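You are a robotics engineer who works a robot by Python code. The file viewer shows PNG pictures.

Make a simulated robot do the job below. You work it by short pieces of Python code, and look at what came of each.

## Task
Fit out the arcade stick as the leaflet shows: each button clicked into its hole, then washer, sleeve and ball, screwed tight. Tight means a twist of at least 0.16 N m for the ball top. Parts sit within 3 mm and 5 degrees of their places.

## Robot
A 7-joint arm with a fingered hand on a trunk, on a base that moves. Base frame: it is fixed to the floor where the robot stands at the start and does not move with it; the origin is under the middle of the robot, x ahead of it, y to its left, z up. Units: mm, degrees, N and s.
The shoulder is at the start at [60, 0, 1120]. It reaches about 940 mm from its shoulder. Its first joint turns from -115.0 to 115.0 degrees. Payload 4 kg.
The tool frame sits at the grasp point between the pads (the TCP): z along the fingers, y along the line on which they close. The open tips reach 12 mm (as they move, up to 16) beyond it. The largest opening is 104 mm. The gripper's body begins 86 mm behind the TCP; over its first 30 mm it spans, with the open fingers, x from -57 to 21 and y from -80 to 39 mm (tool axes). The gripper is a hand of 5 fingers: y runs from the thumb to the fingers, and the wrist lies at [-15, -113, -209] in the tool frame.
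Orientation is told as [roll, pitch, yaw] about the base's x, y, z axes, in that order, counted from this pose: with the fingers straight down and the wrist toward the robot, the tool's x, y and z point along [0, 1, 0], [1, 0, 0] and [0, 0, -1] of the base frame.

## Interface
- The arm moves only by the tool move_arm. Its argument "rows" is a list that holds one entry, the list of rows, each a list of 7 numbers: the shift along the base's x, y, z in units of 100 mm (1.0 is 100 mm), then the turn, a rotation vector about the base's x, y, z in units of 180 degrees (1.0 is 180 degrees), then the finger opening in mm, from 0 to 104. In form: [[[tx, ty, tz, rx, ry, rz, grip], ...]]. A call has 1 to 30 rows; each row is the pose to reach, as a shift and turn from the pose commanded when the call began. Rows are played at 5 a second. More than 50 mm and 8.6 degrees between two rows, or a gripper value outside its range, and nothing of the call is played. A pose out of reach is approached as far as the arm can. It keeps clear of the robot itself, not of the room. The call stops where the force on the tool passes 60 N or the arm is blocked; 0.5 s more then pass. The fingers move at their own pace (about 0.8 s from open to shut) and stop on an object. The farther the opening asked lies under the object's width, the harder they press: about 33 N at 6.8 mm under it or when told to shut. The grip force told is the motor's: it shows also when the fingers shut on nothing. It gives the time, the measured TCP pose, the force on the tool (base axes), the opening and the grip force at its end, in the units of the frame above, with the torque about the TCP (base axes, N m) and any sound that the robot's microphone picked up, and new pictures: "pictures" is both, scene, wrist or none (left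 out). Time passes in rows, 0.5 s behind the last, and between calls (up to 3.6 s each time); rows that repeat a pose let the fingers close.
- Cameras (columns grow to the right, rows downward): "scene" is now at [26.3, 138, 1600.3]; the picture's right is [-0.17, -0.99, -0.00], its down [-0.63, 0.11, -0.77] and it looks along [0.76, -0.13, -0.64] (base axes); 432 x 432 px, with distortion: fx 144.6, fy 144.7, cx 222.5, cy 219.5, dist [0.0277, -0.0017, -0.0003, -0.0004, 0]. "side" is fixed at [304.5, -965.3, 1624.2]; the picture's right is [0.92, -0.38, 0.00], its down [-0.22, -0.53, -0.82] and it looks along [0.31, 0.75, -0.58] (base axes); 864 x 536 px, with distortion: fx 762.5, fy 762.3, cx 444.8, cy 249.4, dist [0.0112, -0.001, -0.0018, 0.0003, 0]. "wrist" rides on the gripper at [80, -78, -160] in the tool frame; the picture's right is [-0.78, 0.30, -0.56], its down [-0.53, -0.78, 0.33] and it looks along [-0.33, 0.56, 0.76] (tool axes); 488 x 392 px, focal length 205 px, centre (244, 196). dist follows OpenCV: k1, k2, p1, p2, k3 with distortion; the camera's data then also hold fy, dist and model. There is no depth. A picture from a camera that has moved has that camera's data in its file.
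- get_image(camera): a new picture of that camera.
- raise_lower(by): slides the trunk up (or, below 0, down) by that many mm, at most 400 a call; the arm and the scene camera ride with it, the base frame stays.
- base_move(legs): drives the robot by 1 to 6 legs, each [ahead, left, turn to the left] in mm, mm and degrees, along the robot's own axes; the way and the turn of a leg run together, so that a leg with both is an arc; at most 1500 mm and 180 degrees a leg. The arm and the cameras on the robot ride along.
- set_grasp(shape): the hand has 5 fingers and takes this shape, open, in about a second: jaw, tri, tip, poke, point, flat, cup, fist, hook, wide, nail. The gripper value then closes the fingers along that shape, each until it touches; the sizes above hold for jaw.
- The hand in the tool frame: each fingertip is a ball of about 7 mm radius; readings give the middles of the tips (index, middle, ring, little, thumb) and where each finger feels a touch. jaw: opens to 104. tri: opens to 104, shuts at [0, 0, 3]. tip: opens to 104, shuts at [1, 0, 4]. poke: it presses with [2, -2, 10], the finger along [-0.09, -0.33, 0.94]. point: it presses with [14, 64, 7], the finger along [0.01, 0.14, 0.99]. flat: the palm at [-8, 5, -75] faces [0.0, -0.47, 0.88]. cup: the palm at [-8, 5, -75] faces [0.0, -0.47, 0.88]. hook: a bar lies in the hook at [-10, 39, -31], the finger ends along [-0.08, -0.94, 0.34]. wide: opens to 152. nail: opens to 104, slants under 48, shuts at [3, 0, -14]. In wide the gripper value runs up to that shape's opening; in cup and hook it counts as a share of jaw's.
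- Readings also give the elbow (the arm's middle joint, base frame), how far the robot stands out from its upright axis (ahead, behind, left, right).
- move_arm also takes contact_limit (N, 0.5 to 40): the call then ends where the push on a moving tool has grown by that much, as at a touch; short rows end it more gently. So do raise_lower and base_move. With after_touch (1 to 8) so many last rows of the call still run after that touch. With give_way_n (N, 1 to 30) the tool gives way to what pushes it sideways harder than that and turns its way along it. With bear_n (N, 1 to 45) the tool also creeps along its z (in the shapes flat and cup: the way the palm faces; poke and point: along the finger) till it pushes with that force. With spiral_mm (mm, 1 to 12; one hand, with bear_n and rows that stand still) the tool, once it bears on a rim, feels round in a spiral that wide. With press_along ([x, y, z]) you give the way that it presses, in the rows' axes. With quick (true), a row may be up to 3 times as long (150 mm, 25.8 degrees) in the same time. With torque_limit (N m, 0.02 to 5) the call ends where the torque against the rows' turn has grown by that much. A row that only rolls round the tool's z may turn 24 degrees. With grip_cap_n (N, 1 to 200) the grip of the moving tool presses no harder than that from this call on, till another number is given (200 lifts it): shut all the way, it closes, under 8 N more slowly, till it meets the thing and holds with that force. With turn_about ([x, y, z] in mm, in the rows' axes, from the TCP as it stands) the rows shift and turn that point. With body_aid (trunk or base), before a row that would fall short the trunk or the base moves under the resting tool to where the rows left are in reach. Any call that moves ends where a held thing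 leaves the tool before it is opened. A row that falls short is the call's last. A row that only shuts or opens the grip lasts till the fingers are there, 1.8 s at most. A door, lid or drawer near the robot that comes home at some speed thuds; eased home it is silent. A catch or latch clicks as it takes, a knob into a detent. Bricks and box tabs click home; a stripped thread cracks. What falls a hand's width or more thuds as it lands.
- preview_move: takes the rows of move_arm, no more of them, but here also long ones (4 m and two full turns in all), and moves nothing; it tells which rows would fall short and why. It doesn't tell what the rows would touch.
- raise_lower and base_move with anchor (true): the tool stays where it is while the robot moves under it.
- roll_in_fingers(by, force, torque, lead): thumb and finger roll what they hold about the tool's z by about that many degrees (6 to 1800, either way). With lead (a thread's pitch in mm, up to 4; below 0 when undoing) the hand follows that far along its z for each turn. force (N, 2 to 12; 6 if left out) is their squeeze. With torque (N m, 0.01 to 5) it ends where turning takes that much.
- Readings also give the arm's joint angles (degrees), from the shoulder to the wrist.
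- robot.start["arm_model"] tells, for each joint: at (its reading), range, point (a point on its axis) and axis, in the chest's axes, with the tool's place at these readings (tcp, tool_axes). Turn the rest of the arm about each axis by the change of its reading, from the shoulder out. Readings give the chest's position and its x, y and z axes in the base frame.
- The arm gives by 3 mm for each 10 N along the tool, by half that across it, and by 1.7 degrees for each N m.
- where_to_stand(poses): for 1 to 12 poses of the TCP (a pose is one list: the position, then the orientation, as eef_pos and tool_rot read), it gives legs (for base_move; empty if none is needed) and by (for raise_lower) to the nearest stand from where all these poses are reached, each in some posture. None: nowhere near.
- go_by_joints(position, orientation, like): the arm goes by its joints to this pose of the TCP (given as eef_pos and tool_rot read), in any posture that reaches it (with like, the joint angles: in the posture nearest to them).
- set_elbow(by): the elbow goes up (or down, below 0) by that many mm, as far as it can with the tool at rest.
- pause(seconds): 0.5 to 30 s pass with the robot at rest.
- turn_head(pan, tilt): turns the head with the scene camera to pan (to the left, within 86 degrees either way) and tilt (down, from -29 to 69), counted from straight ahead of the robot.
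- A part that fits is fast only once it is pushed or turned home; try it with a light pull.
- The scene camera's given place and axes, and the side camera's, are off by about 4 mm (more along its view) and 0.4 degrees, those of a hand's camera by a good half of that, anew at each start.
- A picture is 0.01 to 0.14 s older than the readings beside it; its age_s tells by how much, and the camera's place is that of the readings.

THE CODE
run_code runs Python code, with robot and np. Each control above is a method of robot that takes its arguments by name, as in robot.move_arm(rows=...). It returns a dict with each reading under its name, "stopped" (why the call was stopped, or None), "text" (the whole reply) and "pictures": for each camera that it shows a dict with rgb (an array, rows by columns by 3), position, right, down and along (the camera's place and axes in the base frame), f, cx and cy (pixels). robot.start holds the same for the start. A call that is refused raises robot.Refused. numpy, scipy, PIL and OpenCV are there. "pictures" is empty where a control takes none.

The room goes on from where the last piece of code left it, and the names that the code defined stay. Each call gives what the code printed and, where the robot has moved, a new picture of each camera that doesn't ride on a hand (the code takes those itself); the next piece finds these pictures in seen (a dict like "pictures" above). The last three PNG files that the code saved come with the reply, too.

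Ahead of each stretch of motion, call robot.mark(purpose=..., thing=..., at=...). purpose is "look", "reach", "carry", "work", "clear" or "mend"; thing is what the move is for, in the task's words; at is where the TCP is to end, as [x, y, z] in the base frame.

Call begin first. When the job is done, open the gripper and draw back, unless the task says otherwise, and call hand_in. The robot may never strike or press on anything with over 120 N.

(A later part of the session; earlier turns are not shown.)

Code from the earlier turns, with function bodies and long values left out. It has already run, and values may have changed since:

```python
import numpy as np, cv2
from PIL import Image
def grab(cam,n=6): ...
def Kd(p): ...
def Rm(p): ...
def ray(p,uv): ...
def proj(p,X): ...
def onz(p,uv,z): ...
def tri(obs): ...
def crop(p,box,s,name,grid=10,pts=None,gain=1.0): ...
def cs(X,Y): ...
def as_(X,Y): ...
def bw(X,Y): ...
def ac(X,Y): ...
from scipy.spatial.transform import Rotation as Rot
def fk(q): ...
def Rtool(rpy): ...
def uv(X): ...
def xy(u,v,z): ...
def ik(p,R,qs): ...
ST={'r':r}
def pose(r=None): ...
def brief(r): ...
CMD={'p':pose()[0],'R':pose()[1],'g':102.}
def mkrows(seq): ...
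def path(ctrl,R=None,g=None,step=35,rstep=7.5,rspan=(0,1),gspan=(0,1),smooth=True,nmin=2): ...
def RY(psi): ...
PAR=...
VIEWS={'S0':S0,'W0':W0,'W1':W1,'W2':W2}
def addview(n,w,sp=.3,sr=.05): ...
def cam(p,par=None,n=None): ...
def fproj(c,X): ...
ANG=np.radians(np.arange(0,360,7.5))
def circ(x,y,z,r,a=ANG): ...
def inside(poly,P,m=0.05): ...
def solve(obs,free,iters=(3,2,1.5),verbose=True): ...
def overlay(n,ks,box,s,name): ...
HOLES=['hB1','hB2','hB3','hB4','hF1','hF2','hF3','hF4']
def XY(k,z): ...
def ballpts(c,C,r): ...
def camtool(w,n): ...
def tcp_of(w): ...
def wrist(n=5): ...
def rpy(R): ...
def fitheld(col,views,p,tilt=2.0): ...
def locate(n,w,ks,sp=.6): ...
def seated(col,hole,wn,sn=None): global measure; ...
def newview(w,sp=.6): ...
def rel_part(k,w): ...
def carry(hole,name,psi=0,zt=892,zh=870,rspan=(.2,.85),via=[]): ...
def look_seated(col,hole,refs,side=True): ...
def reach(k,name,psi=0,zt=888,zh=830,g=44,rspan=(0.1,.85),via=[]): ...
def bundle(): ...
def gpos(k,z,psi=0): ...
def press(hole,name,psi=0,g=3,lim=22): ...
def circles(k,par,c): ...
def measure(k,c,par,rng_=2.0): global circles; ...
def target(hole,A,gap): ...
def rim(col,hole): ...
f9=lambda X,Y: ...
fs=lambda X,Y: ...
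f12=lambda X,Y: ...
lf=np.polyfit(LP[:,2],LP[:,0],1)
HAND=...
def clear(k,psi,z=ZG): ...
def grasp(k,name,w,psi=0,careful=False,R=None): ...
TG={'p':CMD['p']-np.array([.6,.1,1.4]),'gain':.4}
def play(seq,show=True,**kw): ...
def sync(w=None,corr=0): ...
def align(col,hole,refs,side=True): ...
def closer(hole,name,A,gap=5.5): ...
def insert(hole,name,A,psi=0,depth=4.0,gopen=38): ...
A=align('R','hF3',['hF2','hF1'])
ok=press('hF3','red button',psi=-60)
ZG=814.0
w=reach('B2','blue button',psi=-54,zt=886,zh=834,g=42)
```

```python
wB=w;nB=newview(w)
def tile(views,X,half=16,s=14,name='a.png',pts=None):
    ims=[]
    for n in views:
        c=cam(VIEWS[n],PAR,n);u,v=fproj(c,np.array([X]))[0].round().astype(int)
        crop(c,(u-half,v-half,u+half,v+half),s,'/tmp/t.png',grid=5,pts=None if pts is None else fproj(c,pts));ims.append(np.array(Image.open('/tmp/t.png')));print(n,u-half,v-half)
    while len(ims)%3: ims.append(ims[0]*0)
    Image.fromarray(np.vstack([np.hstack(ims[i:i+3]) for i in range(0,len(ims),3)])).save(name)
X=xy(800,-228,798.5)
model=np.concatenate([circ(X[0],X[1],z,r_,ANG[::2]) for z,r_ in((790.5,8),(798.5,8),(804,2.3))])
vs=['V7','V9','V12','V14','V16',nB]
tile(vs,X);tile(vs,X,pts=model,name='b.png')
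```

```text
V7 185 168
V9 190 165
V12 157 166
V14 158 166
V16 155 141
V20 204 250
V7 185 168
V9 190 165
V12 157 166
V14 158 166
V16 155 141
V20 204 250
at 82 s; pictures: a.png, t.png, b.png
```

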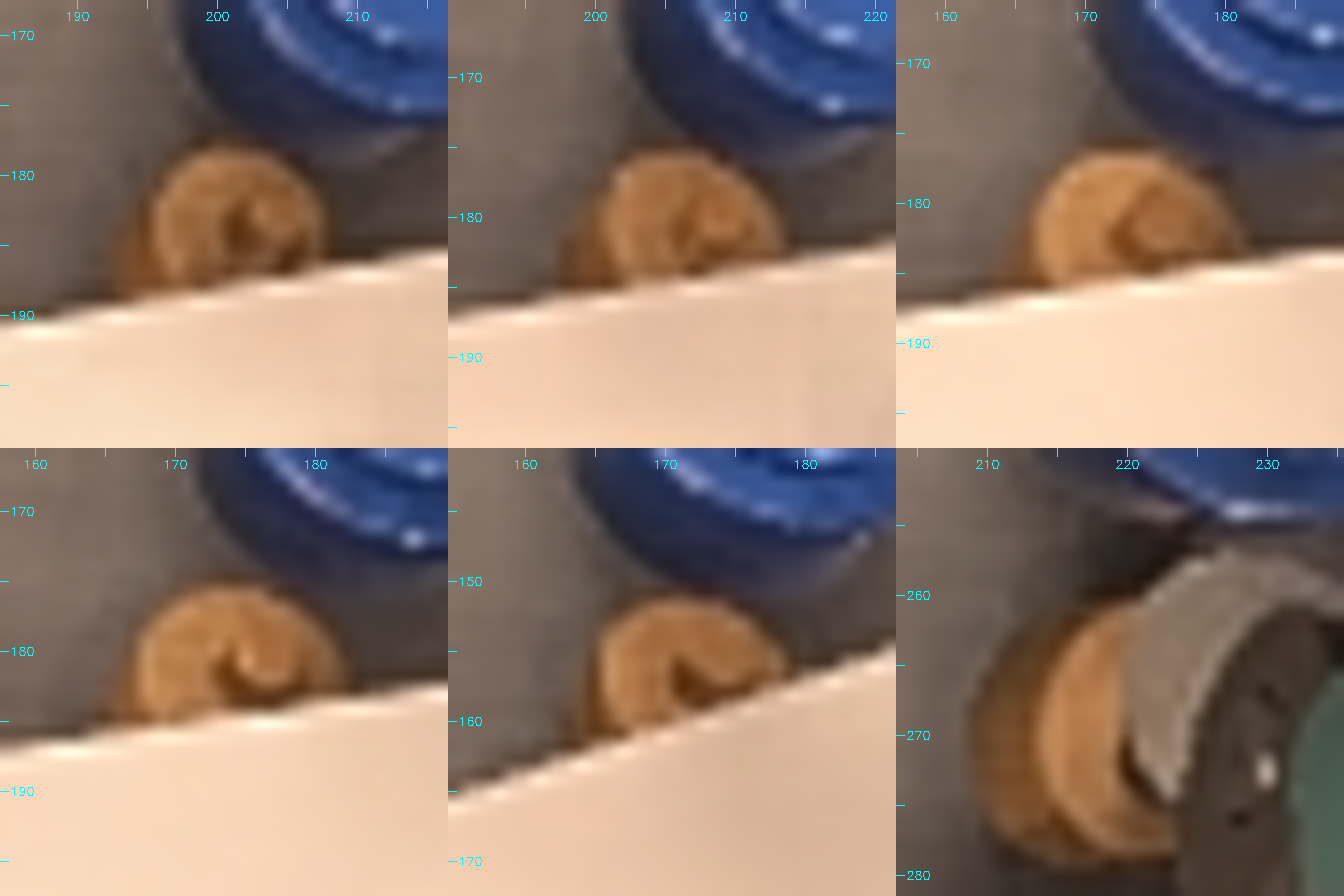

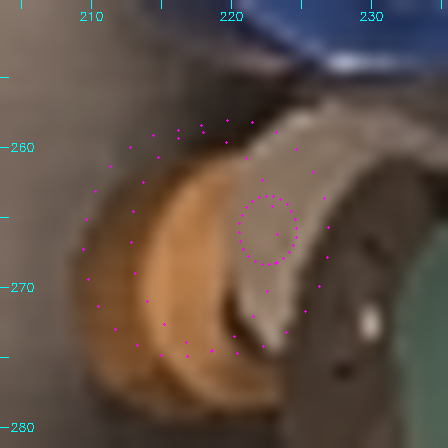

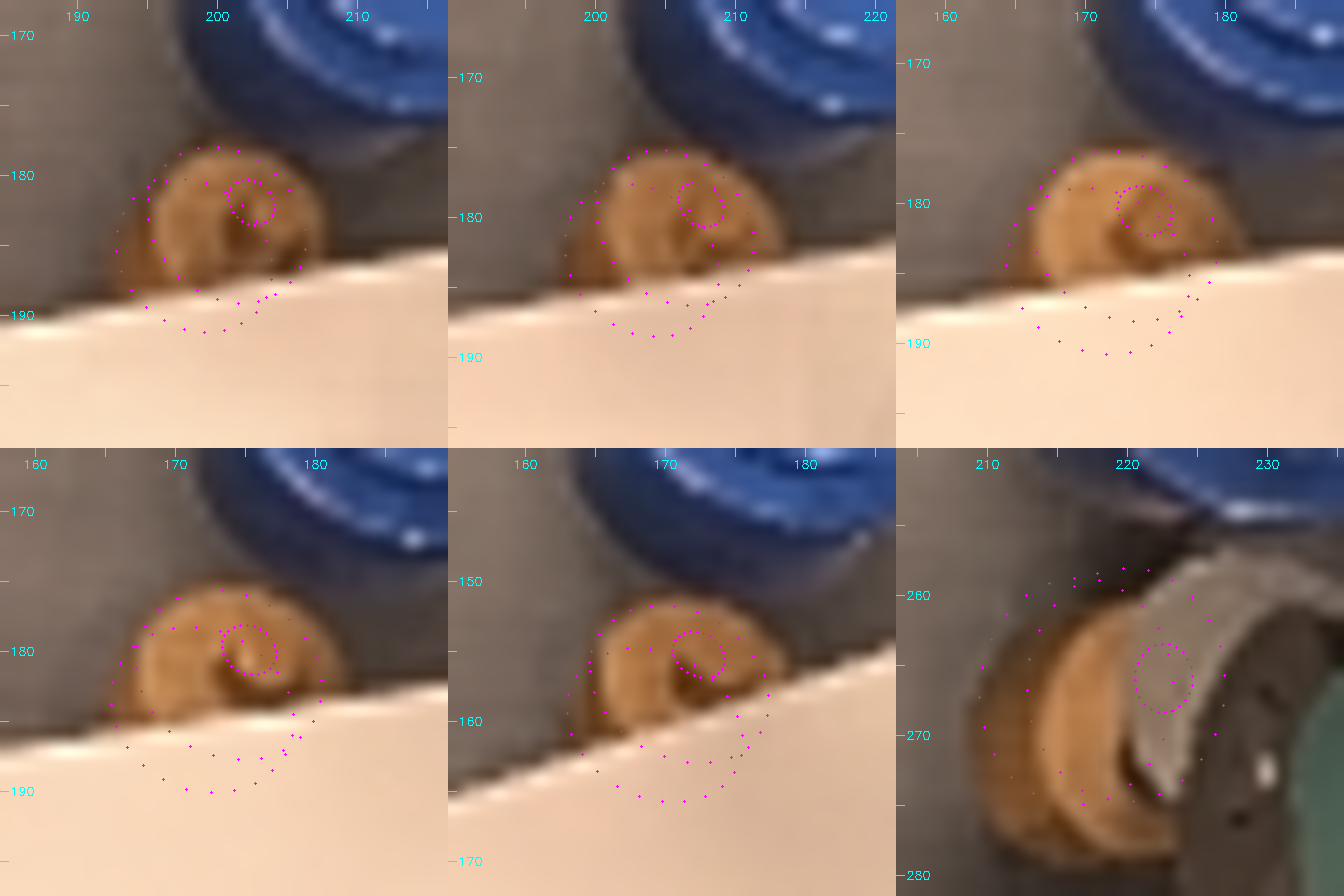

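```python
cv=lambda n:cam(VIEWS[n],PAR,n)
Xs,e=tri([(cv('V7'),(201.6,184.0)),(cv('V9'),(206.9,181.7)),(cv('V12'),(173.7,182.9)),(cv(nB),(221.3,269.5))]);print(uv(Xs),np.round(e,1))
for n,px in(('V7',(203.8,182.6)),('V12',(175.6,181.3)),('V14',(176.5,180.2))):
    o,v=ray(cv(n),px);t=((Xs-o)[:2]@v[:2])/(v[:2]@v[:2]);print('pin top',uv(o+t*v))
ST_=uv(Xs)
def RYr(psi,roll): return RY(psi)@Rot.from_rotvec([0,np.radians(roll),0]).as_matrix()
def clear2(P,R,cyl,hand=HAND):
    out={}
    for nm,(x,y,zz,r_) in hand.items():
        q=uv(P+R@np.array([x,y,zz]))
        out['L'+nm]=(np.polyval(lf,q[2])-q[0])/np.hypot(1,lf[0])-r_
        out['C'+nm]=np.linalg.norm(np.maximum([q[0]-781.5,-287-q[1],q[2]-841.3],0))-r_
        for o,(u_,v_,rr,zt) in cyl.items():
            out[o+nm]=np.hypot(max(np.hypot(q[0]-u_,q[1]-v_)-rr,0),max(q[2]-zt,0))-r_
    return [(a,round(float(b),1)) for a,b in sorted(out.items(),key=lambda t:t[1])[:4]]
CY={'disc':(ST_[0],ST_[1],8.7,ST_[2]),'pin':(ST_[0],ST_[1],2.5,810)}
for psi in(-60,-65,-70,-75):
    for roll in(0,-5,-8): print(psi,roll,clear2(XY('B2',ZG),RYr(psi,roll),CY))
```

```text
[ 797.51271629 -226.49110534  802.56803144] [0.4 0.4 0.5 0.7]
pin top [ 797.20613203 -226.66546285  808.98624886]
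pin top [ 796.89554796 -227.02906651  809.21063787]
pin top [ 797.23285635 -226.73200213  809.9629554 ]
-60 0 [('pinth', -0.1), ('discth', 1.0), ('ClPIP', 4.5), ('ClDIP', 7.8)]
-60 -5 [('pinth', -0.3), ('discth', 1.0), ('pinthIP', 8.2), ('ClPIP', 8.9)]
-60 -8 [('pinth', -0.5), ('discth', 1.0), ('pinthIP', 8.4), ('CthIP', 11.2)]
-65 0 [('discth', 1.7), ('ClPIP', 2.4), ('pinth', 2.5), ('ClDIP', 7.7)]
-65 -5 [('discth', 1.6), ('pinth', 2.2), ('ClPIP', 7.0), ('pinthIP', 10.1)]
-65 -8 [('discth', 1.6), ('pinth', 2.0), ('ClPIP', 9.7), ('pinthIP', 10.3)]
-70 0 [('ClPIP', 0.9), ('discth', 3.0), ('pinth', 5.0), ('ClDIP', 7.7)]
-70 -5 [('discth', 2.8), ('pinth', 4.7), ('ClPIP', 5.4), ('ClDIP', 11.3)]
-70 -8 [('discth', 2.8), ('pinth', 4.6), ('ClPIP', 8.2), ('pinthIP', 12.3)]
-75 0 [('ClPIP', -0.0), ('discth', 4.6), ('pinth', 7.5), ('ClDIP', 7.7)]
-75 -5 [('ClPIP', 4.3), ('discth', 4.5), ('pinth', 7.2), ('ClDIP', 11.2)]
-75 -8 [('discth', 4.4), ('ClPIP', 7.0), ('pinth', 7.1), ('CrPIP', 13.2)]
at 82 s; pictures: none, as the robot has not moved
```

```python
RB=RYr(-74,-6)
d=rel_part('B2',wB);sync(wB);t=XY('B2',ZG)+d
robot.mark(purpose='reach',thing='blue button',at=list(t))
r=play(path([t+[0,0,11]],R=RB,g=42,rstep=6),contact_limit=3);sync();print((ST['m']-t).round(1));assert not r['stopped']
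w=wrist();c=cam(w,PAR);crop(w,(170,170,330,330),6,'a.png',pts=np.concatenate([fproj(c,X) for X in circles('B2',PAR,c)]))
crop(grab('side',3),(480,230,600,330),8,'b.png')
```

```text
V21 {'B2_t': (87, 0.11)}
seen offset [0.01 0.66 0.  ]
{'clock': 83.8, 'stopped': None, 'eef_pos': [851.6, -72.9, 825.0], 'tool_rot': [-6.3, -0.1, -61.9], 'contact_force': [-1.0, 0.0, -1.3], 'moment': [0.02, 0.0, -0.01], 'opening': 41.7, 'grip_force': 0.0}
   fingertips: [[9.1, 27.9, 3.9], [-9.1, 28.3, 4.1], [-24.5, -7.3, -56.5], [-36.4, -8.8, -61.9], [0.2, -28.7, 2.2]]
   joints allow a turn about the tool's z of: [70.0, -90.0]
[-0.2 -1.4 10.1]
at 84 s; pictures: scene, side, a.png, b.png
```

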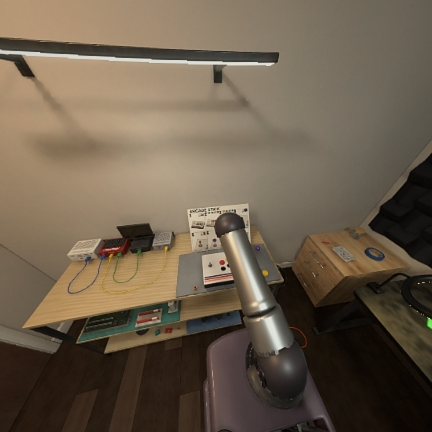

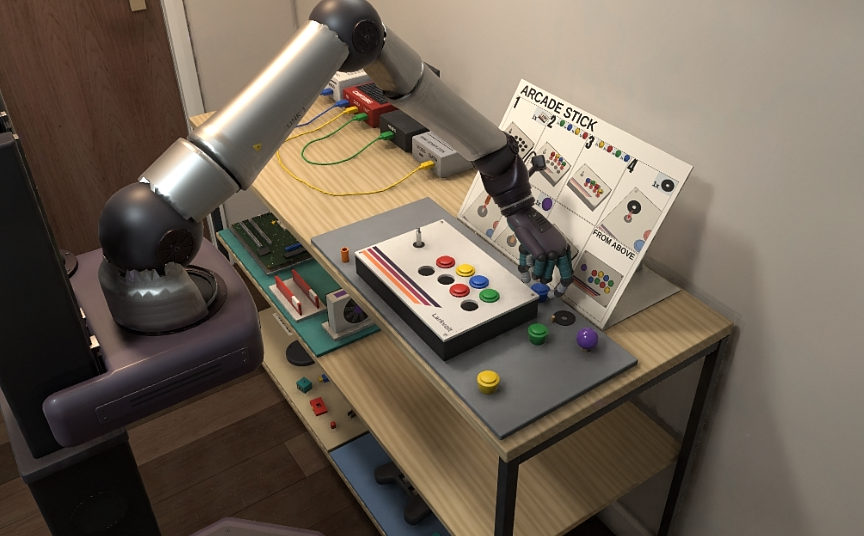

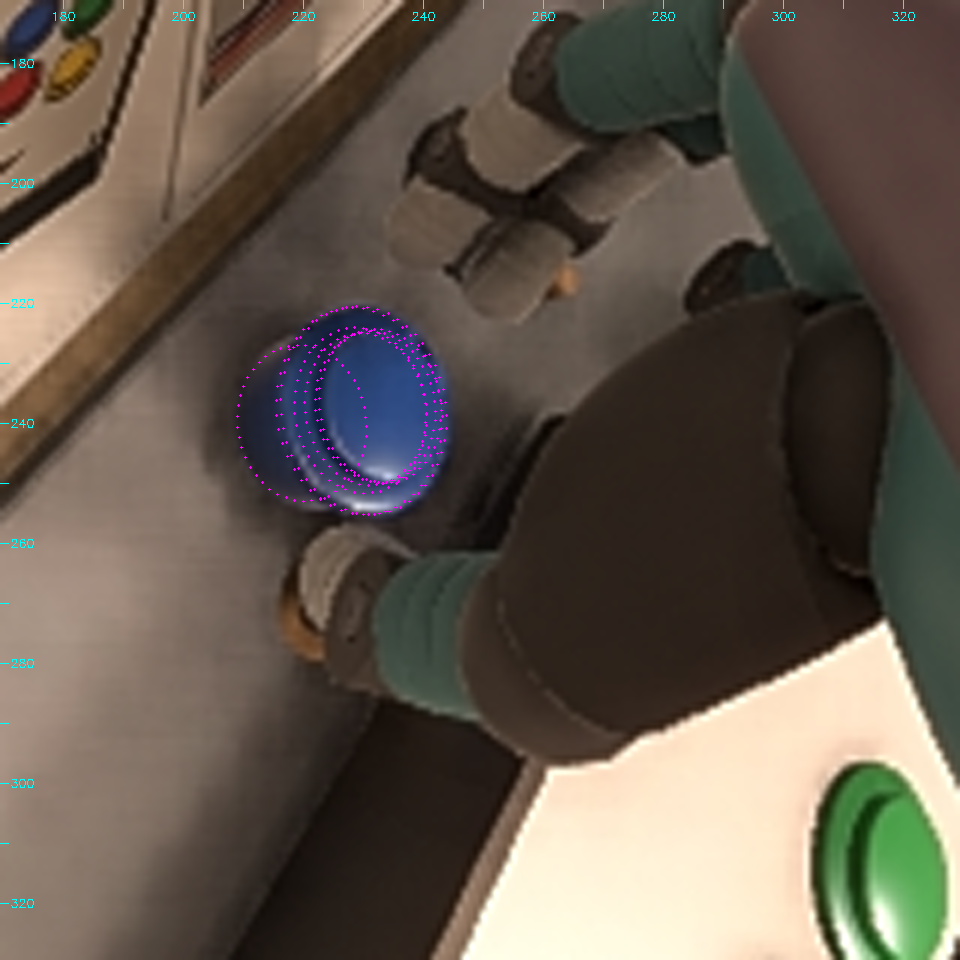

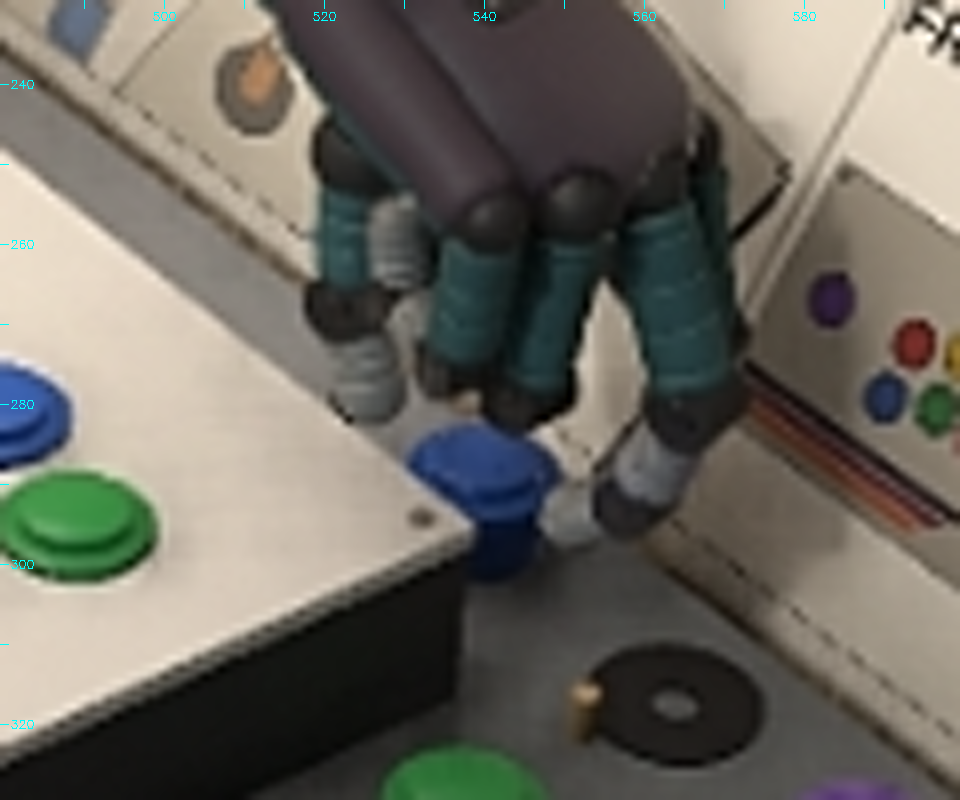

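```python
def grasp(k,name,w,psi=0,careful=False,R=None):
    d=rel_part(k,w);sync(w);R=RY(psi) if R is None else R;t=gpos(k,ZG,psi)+d
    robot.mark(purpose='reach',thing=name,at=list(t))
    g=CMD['g'];h=CMD['p'][2]-t[2]
    seq=[(t+[0,0,h*.6],R,g),(t+[0,0,h*.25],R,g),(t,R,g)]
    if careful:
        r=play(seq,contact_limit=3,show=False);assert not r['stopped'],r['text']
        print('before closing',r['contact_force']);seq=[]
    r=play(seq+[(t,R,0)],grip_cap_n=10)
    sync();print('err',(ST['m']-t).round(1))
    assert 23<r['opening']<33 and not r['stopped']
def carry(hole,name,psi=0,zt=892,zh=870,rspan=(.25,.85),via=[],R=None):
    p0=CMD['p'].copy();t=gpos(hole,zh,psi)
    robot.mark(purpose='carry',thing=name,at=list(gpos(hole,857,psi)))
    r=play(path([np.r_[p0[:2],zt]]+via+[np.r_[t[:2],zt],t],R=RY(psi) if R is None else R,g=0,step=38,rspan=rspan))
    sync();print('err',(ST['m']-t).round(1),rpy(CMD['R']).round(2))
grasp('B2','blue button',w,psi=-74,careful=True,R=RB)
carry('hF1','blue button',psi=-60,R=RYr(-60,-6))
crop(wrist(2),(0,0,488,392),2,'c.png',grid=20)
A=align('B','hF1',['hF2','hF1'])
```

```text
V22 {'B2_t': (78, 0.18)}
seen offset [-0.42 -0.34  0.  ]
before closing [-0.2, 0.7, -0.3]
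{'clock': 86.0, 'stopped': None, 'eef_pos': [853.6, -73.1, 815.0], 'tool_rot': [-5.9, -0.3, -62.4], 'contact_force': [0.3, 1.0, -0.5], 'moment': [0.0, 0.01, 0.01], 'opening': 27.4, 'grip_force': 6.7}
   mean force: [0.19, 0.13, 0.16]
   fingertips: [[9.4, 20.6, 4.5], [-9.1, 20.2, 4.0], [-25.0, -7.3, -58.5], [-35.6, -7.5, -63.8], [-0.6, -23.0, 3.1]]
   touch: [[7.7, 14.8, 4.3], [-6.7, 13.7, 2.7], -, -, [-0.2, -17.5, 2.6]]
   joints allow a turn about the tool's z of: [70.0, -90.0]
err [ 0.3 -0.7  0. ]
{'clock': 88.5, 'stopped': None, 'eef_pos': [675.6, 12.9, 869.7], 'tool_rot': [-6.0, 0.4, -48.1], 'contact_force': [-0.2, -0.2, 0.1], 'moment': [-0.03, 0.0, -0.02], 'opening': 27.0, 'grip_force': 10.3}
   fingertips: [[8.0, 20.2, 4.0], [-8.8, 19.2, 2.9], [-25.3, -4.8, -66.2], [-37.0, -5.0, -71.1], [0.5, -22.3, 2.6]]
   touch: [[7.5, 15.0, 3.3], [-8.0, 14.1, 3.4], -, -, [-0.2, -16.7, 3.5]]
   joints allow a turn about the tool's z of: [270.0, -40.0]
err [ 0.1  0.8 -2. ] [ -5.95   0.48 -48.01]
V23 {'hF2': (25, 0.26), 'hF1': (24, 0.17)}
view corr [ 0.41 -1.43  0.78]
V23 {'BH': (74, 0.11)}
V23s {'BH': (52, 0.22)}
bottom [677.41  13.06 848.89] flange [677.2   12.67 866.22] tilt 1.3 -0.7
to go [-0.27  1.36]
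at 89 s; pictures: scene, side, c.png, a.png, b.png
```

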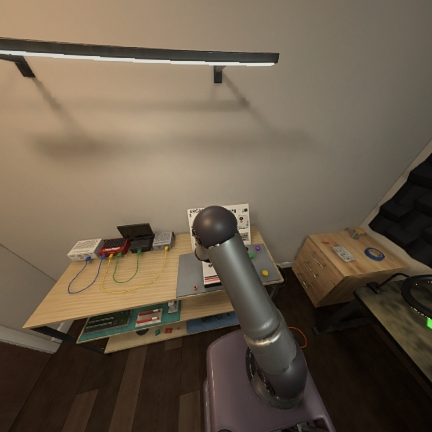

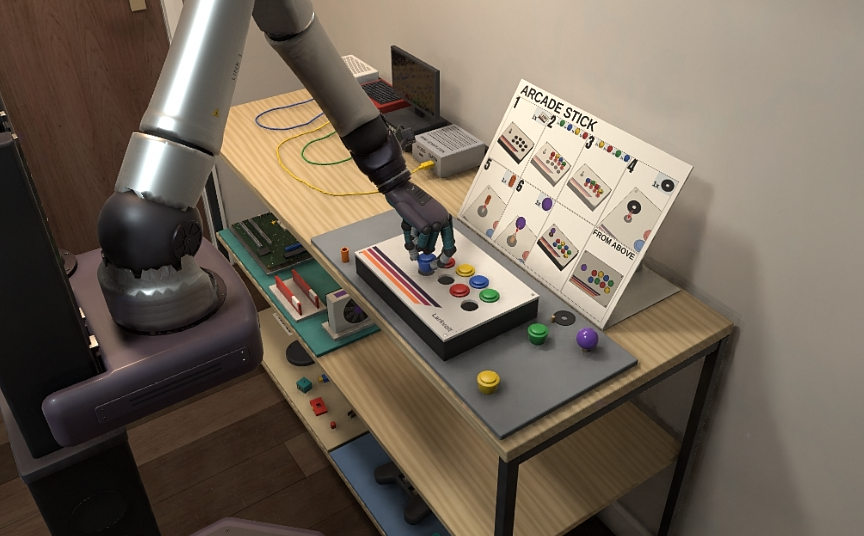

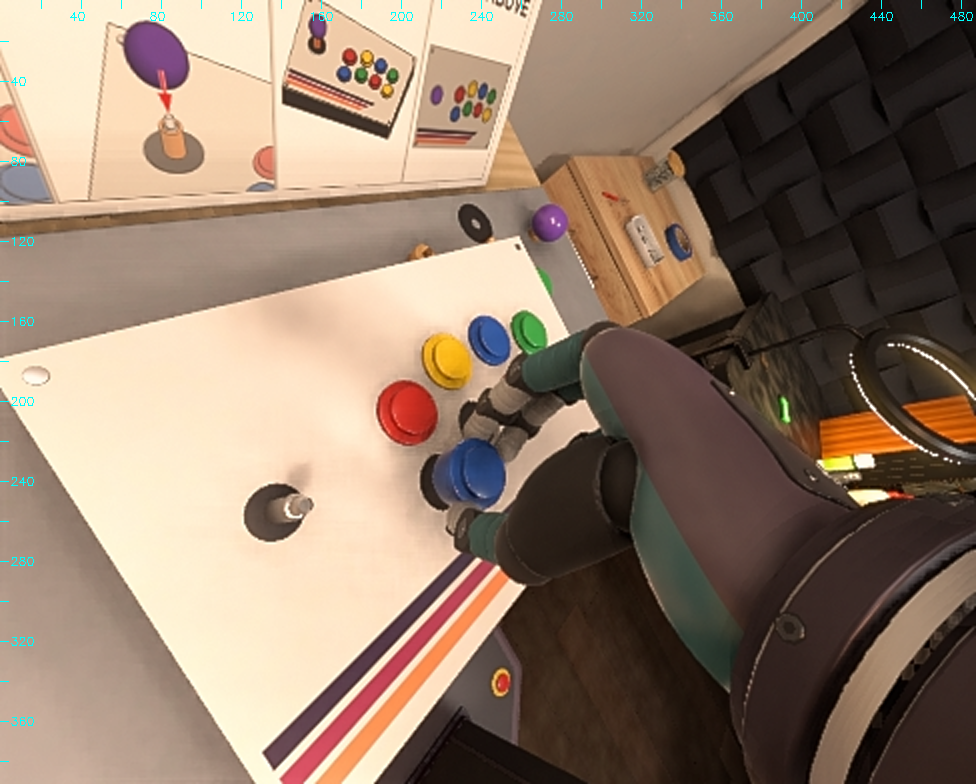

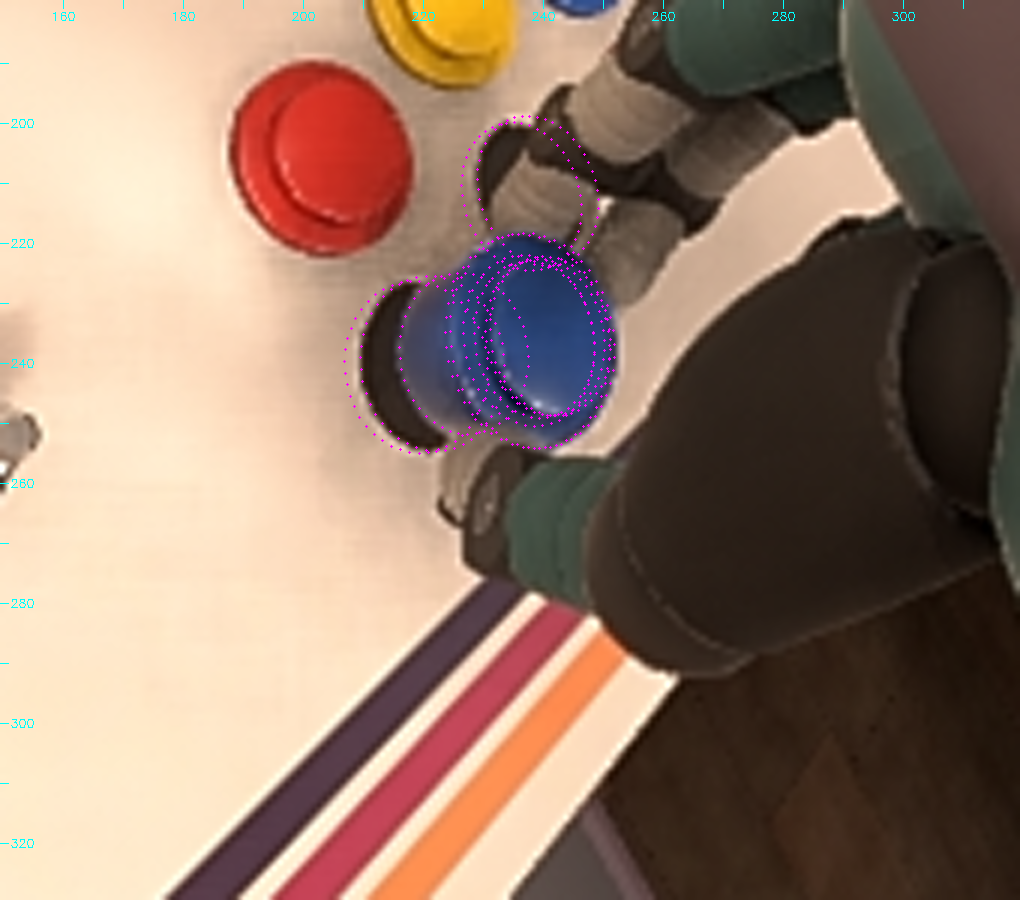

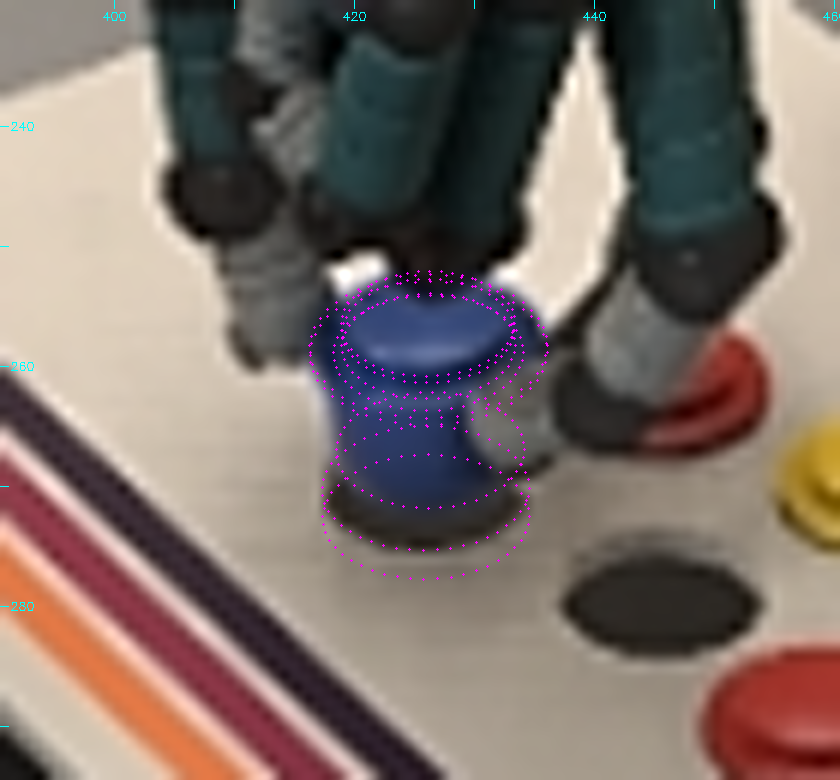

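```python
_m3=measure
def measure(k,c,par,rng_=2.0):
    o=_m3(k,c,par,rng_)
    return [a for a in o if a[0]>=2] if '_h' in k else o
COL=dict(zip(HOLES,'RYBGBGRY'))
def S_(h): return COL[h]+'_'+h
for h in HOLES:
    k=S_(h);PAR[k+'x'],PAR[k+'y'],PAR[k+'z']=PAR[h+'x'],PAR[h+'y'],PAR['ztop']-PAR['hb']+.7
solve({'V19':[S_(h) for h in('hB2','hB3')],'V14':[S_('hB3'),S_('hB2')],'V9':[S_('hB1'),S_('hB2')],'V3':[S_('hB1')]},[S_(h)+'z' for h in HOLES[:3]],iters=(2,1.5))
zs=[PAR[S_(h)+'z'] for h in HOLES[:3]];print('seated rim height',np.array(zs)+PAR['hb']-PAR['ztop'])
for h in HOLES: PAR[S_(h)+'z']=float(np.mean(zs))
insert('hF1','blue button',A,psi=-60)
look_seated('B','hF1',[S_('hB1'),S_('hB2'),S_('hB3')])
assert rim('B','hF1')<3.5
ok=press('hF1','blue button',psi=-60);print(ok)
```

```text
V19 {'Y_hB2': (79, 0.1), 'B_hB3': (74, 0.19)}
V14 {'B_hB3': (78, 0.21), 'Y_hB2': (89, 0.2)}
V9 {'R_hB1': (88, 0.2), 'Y_hB2': (69, 0.1)}
V3 {'R_hB1': (77, 0.31)}
seated rim height [1.31022312 0.28959794 1.29887384]
{'clock': 89.8, 'stopped': None, 'eef_pos': [676.2, 15.0, 858.5], 'tool_rot': [-6.0, 0.5, -48.1], 'contact_force': [-2.3, 1.1, 0.8], 'moment': [0.03, 0.0, -0.02], 'opening': 26.8, 'grip_force': 10.3}
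   fingertips: [[8.0, 19.4, 4.4], [-8.8, 19.2, 2.9], [-25.3, -4.8, -66.2], [-37.0, -5.0, -71.1], [-1.2, -21.2, 2.8]]
   touch: [[6.3, 14.7, 1.0], [-8.1, 13.7, 2.7], -, -, [-1.1, -17.0, 2.5]]
   joints allow a turn about the tool's z of: [270.0, -40.0]
tcp [677.3  15.  857.8] wanted [677.2  15.  857.2]
V24 {'BI': (67, 0.11)}
V24s {'BI': (38, 0.11)}
hF1 dx dy -0.04 0.1 rim above panel 2.14
{'clock': 94.9, 'stopped': "stopped in row 8: the force on the tool changed by as much as was asked; the commanded pose now lies on the row's line, as far along as the tool got", 'eef_pos': [677.3, 14.6, 861.2], 'tool_rot': [0.3, -0.3, -48.5], 'contact_force': [-0.1, -0.7, 3.2], 'moment': [-0.04, -0.02, -0.02], 'opening': 4.2, 'grip_force': 0.1}
   fingertips: [[9.1, 10.3, 4.8], [-8.6, 10.2, 3.4], [-24.9, -7.3, -55.0], [-36.1, -7.5, -61.9], [-0.3, -15.1, 4.1]]
   touch: [-, [-8.3, 7.5, 12.4], -, -, -]
   joints allow a turn about the tool's z of: [270.0, -20.0]
   heard: snap
   stopped in row 8: the force on the tool changed by as much as was asked; the commanded pose now lies on the row's line, as far along as the tool got
tcp [677.4  15.  861.2]
True
at 95 s; pictures: scene, side, a.png, b.png
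```

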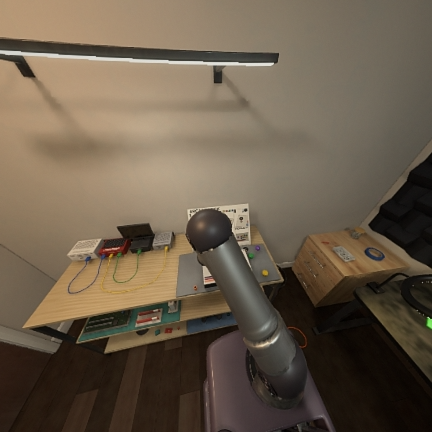

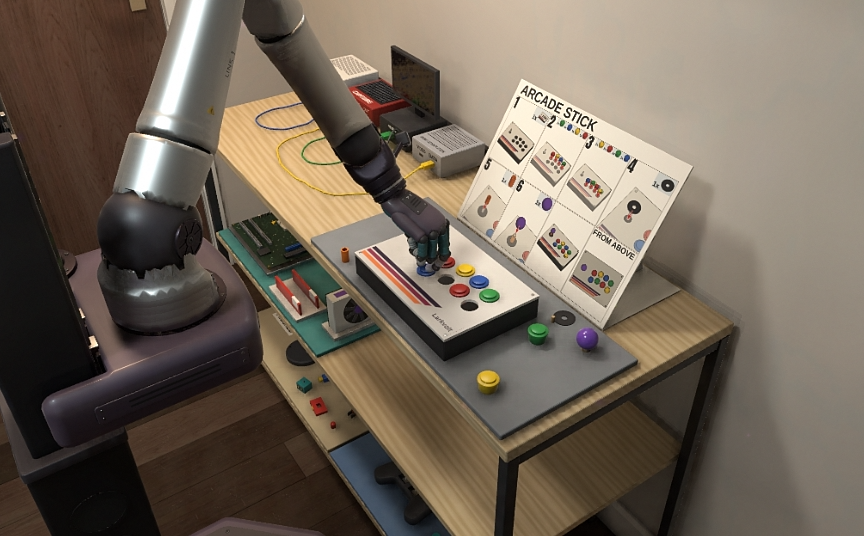

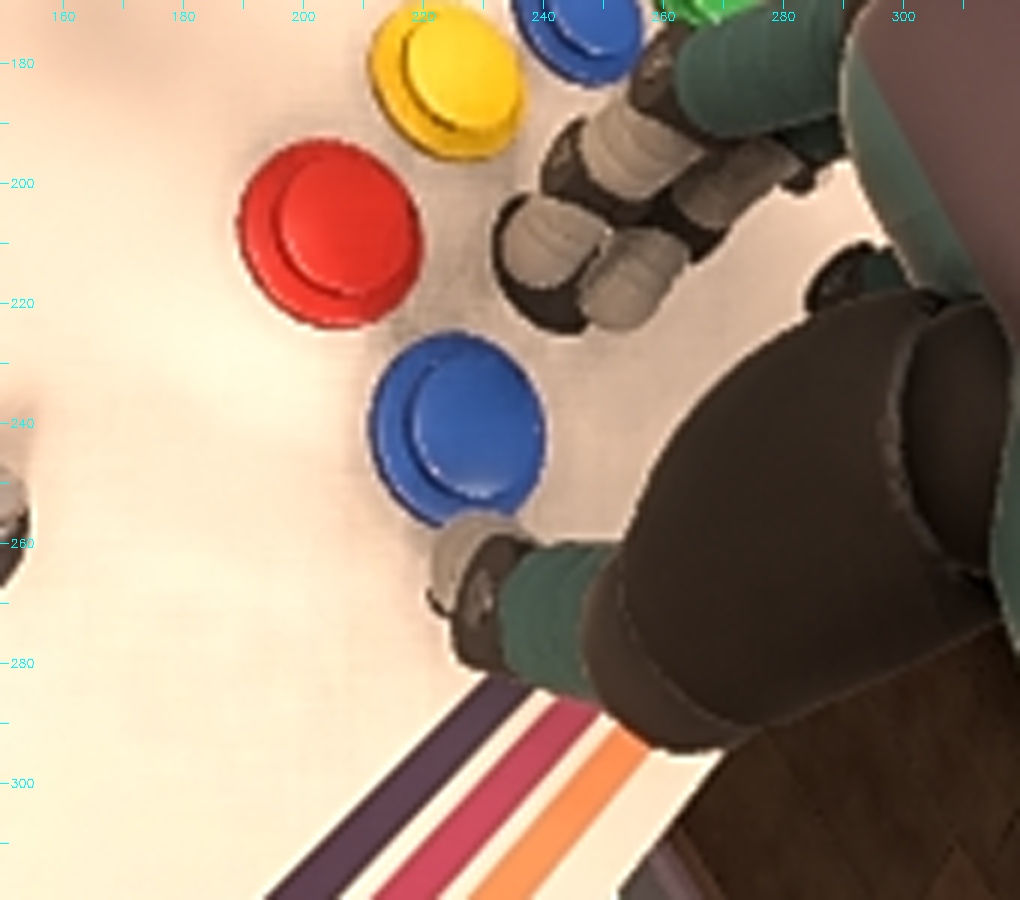

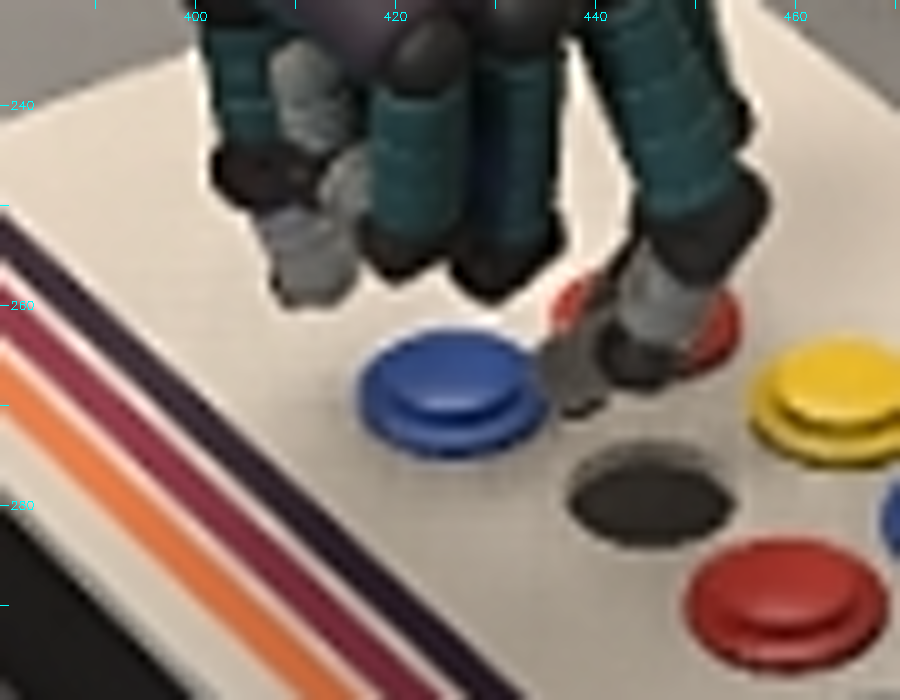

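```python
w=reach('G1','green button',psi=0,zt=888,zh=830,g=44,rspan=(.08,.85))
grasp('G1','green button',w,psi=0)
carry('hF2','green button',psi=0,zh=871)
A=align('G','hF2',[S_('hF1'),S_('hB1'),'hF2'])
```

```text
{'clock': 98.3, 'stopped': None, 'eef_pos': [798.0, -168.4, 827.8], 'tool_rot': [0.2, 0.3, 11.8], 'contact_force': [0.4, -0.3, 0.1], 'moment': [0.0, -0.02, 0.02], 'opening': 43.1, 'grip_force': 0.0}
   fingertips: [[8.5, 29.5, 3.9], [-8.0, 28.8, 4.3], [-24.9, -7.3, -55.0], [-36.1, -7.5, -61.9], [-1.0, -29.9, 3.3]]
   joints allow a turn about the tool's z of: [40.0, -180.0]
tcp [ 798.4 -166.5  829.3] err [-0.2 -0.7 -0.7] [ 0.11  0.35 11.85]
V25 {'G1_t': (81, 0.1)}
seen offset [0.05 0.65 0.  ]
{'clock': 100.8, 'stopped': None, 'eef_pos': [798.1, -165.1, 814.7], 'tool_rot': [0.2, -0.2, 12.2], 'contact_force': [-0.5, -0.5, 0.1], 'moment': [-0.04, 0.01, 0.01], 'opening': 26.5, 'grip_force': 7.1}
   fingertips: [[7.4, 20.9, 4.1], [-9.4, 20.8, 4.5], [-25.7, -7.1, -60.8], [-34.7, -7.6, -67.1], [0.1, -21.7, 2.4]]
   touch: [[5.7, 16.0, 4.7], [-6.6, 16.0, 4.5], -, -, [-0.4, -17.3, 3.5]]
   joints allow a turn about the tool's z of: [40.0, -180.0]
err [-0.2  0.8 -1. ]
{'clock': 103.9, 'stopped': None, 'eef_pos': [695.1, -22.3, 873.5], 'tool_rot': [-0.3, 0.3, 11.8], 'contact_force': [0.3, -0.1, -0.8], 'moment': [-0.01, 0.01, -0.01], 'opening': 25.9, 'grip_force': 7.0}
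   fingertips: [[9.0, 19.4, 4.1], [-9.4, 20.8, 4.5], [-24.5, -4.0, -65.6], [-37.1, -5.4, -69.7], [0.1, -21.7, 2.4]]
   touch: [[6.3, 16.1, 4.1], [-6.6, 14.7, 4.2], -, -, [-0.5, -17.4, 2.4]]
   joints allow a turn about the tool's z of: [340.0, -220.0]
err [-2.7 -1.1  1.7] [-0.32  0.35 11.81]
V26 {'B_hF1': (77, 0.19), 'R_hB1': (74, 0.21), 'hF2': (26, 0.2)}
view corr [-0.09 -0.38 -0.04]
V26 {'GH': (83, 0.12)}
V26s {'GH': (34, 0.15)}
bottom [695.61 -23.89 852.72] flange [696.28 -23.78 870.04] tilt -0.3 2.2
to go [3.4  3.13]
at 104 s; pictures: scene, side, a.png, b.png
```

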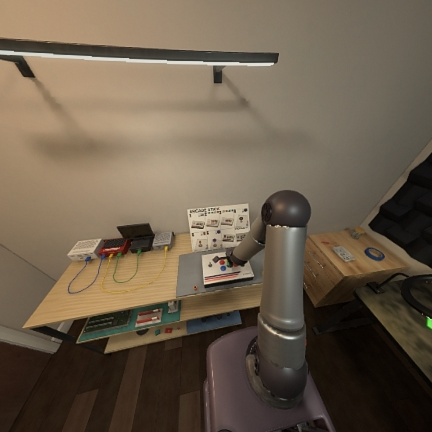

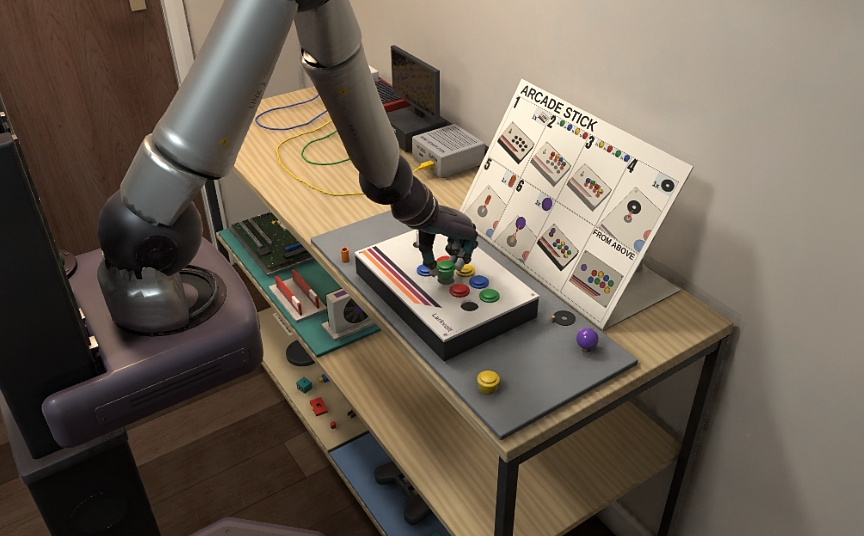

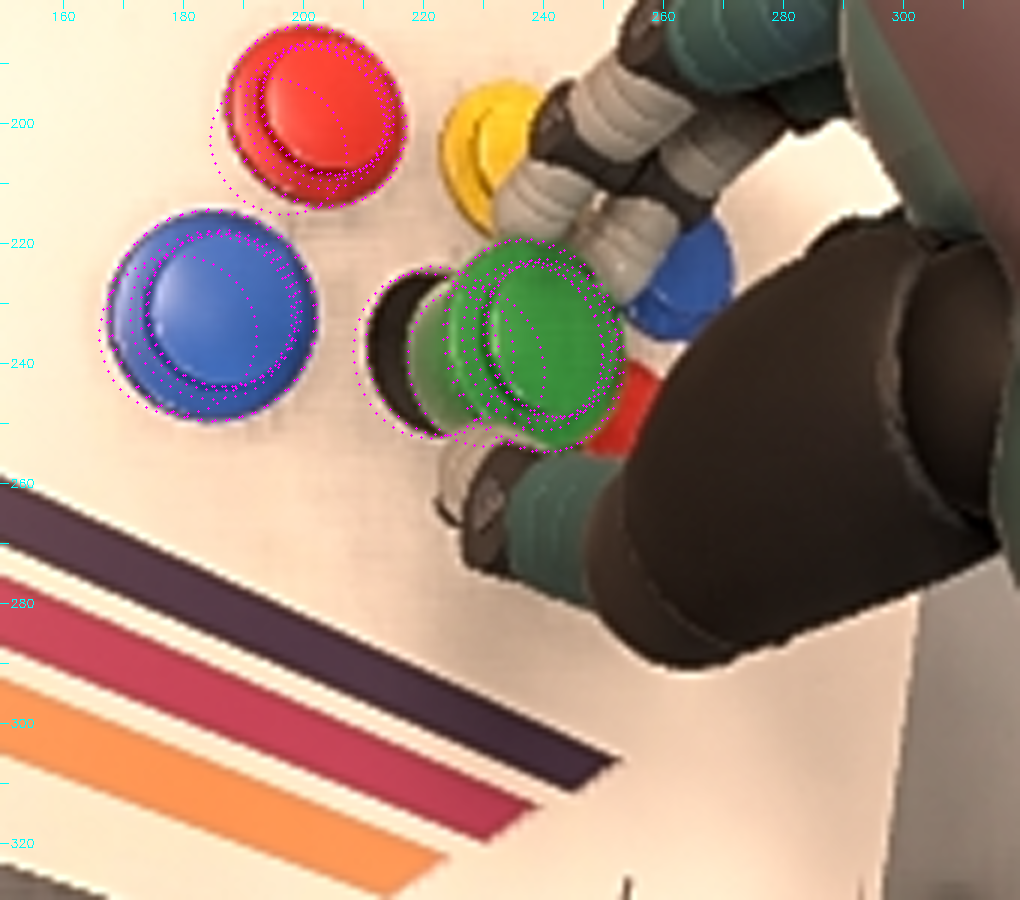

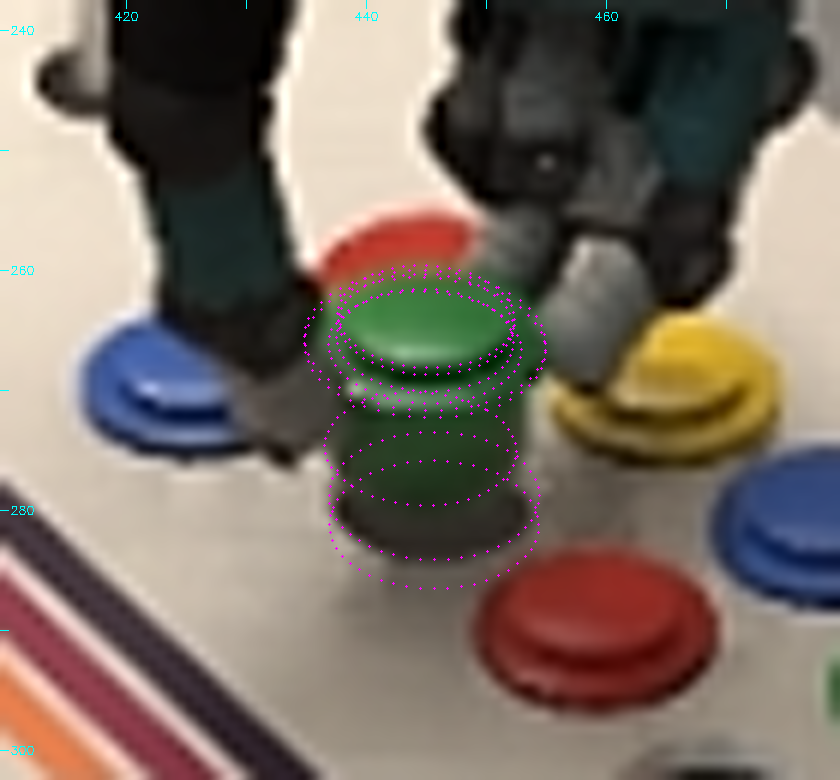

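```python
refs=[S_('hF1'),S_('hB1')]
closer('hF2','green button',A)
A=align('G','hF2',refs)
assert A['off']<2.2
insert('hF2','green button',A,psi=0,depth=3.0,gopen=36)
look_seated('G','hF2',refs)
assert rim('G','hF2')<3.5
ok=press('hF2','green button',psi=0);print(ok)
```

```text
err [-1.5  0.4  0.1]
V27 {'B_hF1': (75, 0.2), 'R_hB1': (74, 0.19)}
view corr [ 0.32 -0.23  0.3 ]
V27 {'GH': (71, 0.1)}
V27s {'GH': (36, 0.12)}
bottom [698.31 -20.7  846.87] flange [698.27 -20.76 864.2 ] tilt 0.2 -0.1
to go [ 0.7  -0.05]
{'clock': 106.0, 'stopped': "stopped in row 3: the force on the tool changed by as much as was asked; the commanded pose now lies on the row's line, as far along as the tool got", 'eef_pos': [698.6, -19.6, 860.6], 'tool_rot': [-0.2, -1.9, 11.7], 'contact_force': [-0.6, 0.7, -0.3], 'moment': [0.01, -0.01, 0.01], 'opening': 26.9, 'grip_force': 8.4}
   fingertips: [[8.1, 20.7, 4.3], [-9.4, 20.8, 4.5], [-24.5, -4.0, -65.6], [-37.1, -5.4, -69.7], [-0.5, -20.9, 3.3]]
   touch: [[6.3, 16.7, 0.7], [-7.6, 15.8, 2.5], -, -, [-1.4, -15.1, 2.5]]
   joints allow a turn about the tool's z of: [340.0, -230.0]
   stopped in row 3: the force on the tool changed by as much as was asked; the commanded pose now lies on the row's line, as far along as the tool got
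tcp [699.3 -19.9 860.5] wanted [698.5 -19.3 858.5]
V28 {'GI': (20, 0.48)}
V28s {'GI': (15, 0.35)}
hF2 dx dy 0.3 0.42 rim above panel -1.15
{'clock': 110.3, 'stopped': "stopped in row 6: the force on the tool changed by as much as was asked; the commanded pose now lies on the row's line, as far along as the tool got", 'eef_pos': [702.8, -19.1, 868.1], 'tool_rot': [-0.5, -0.1, 12.3], 'contact_force': [-0.1, 1.1, 4.3], 'moment': [0.0, 0.06, -0.02], 'opening': 5.4, 'grip_force': 4.6}
   fingertips: [[8.7, 7.1, 5.0], [-8.6, 7.9, 3.7], [-25.1, -6.2, -59.3], [-36.4, -7.9, -65.3], [0.7, -9.6, 2.2]]
   touch: [[6.6, 3.7, 5.9], [-7.4, 3.9, 5.9], -, -, [0.1, -8.3, 9.0]]
   joints allow a turn about the tool's z of: [340.0, -220.0]
   stopped in row 6: the force on the tool changed by as much as was asked; the commanded pose now lies on the row's line, as far along as the tool got
tcp [702.4 -18.6 868.6]
False
at 110 s; pictures: scene, side, a.png, b.png
```

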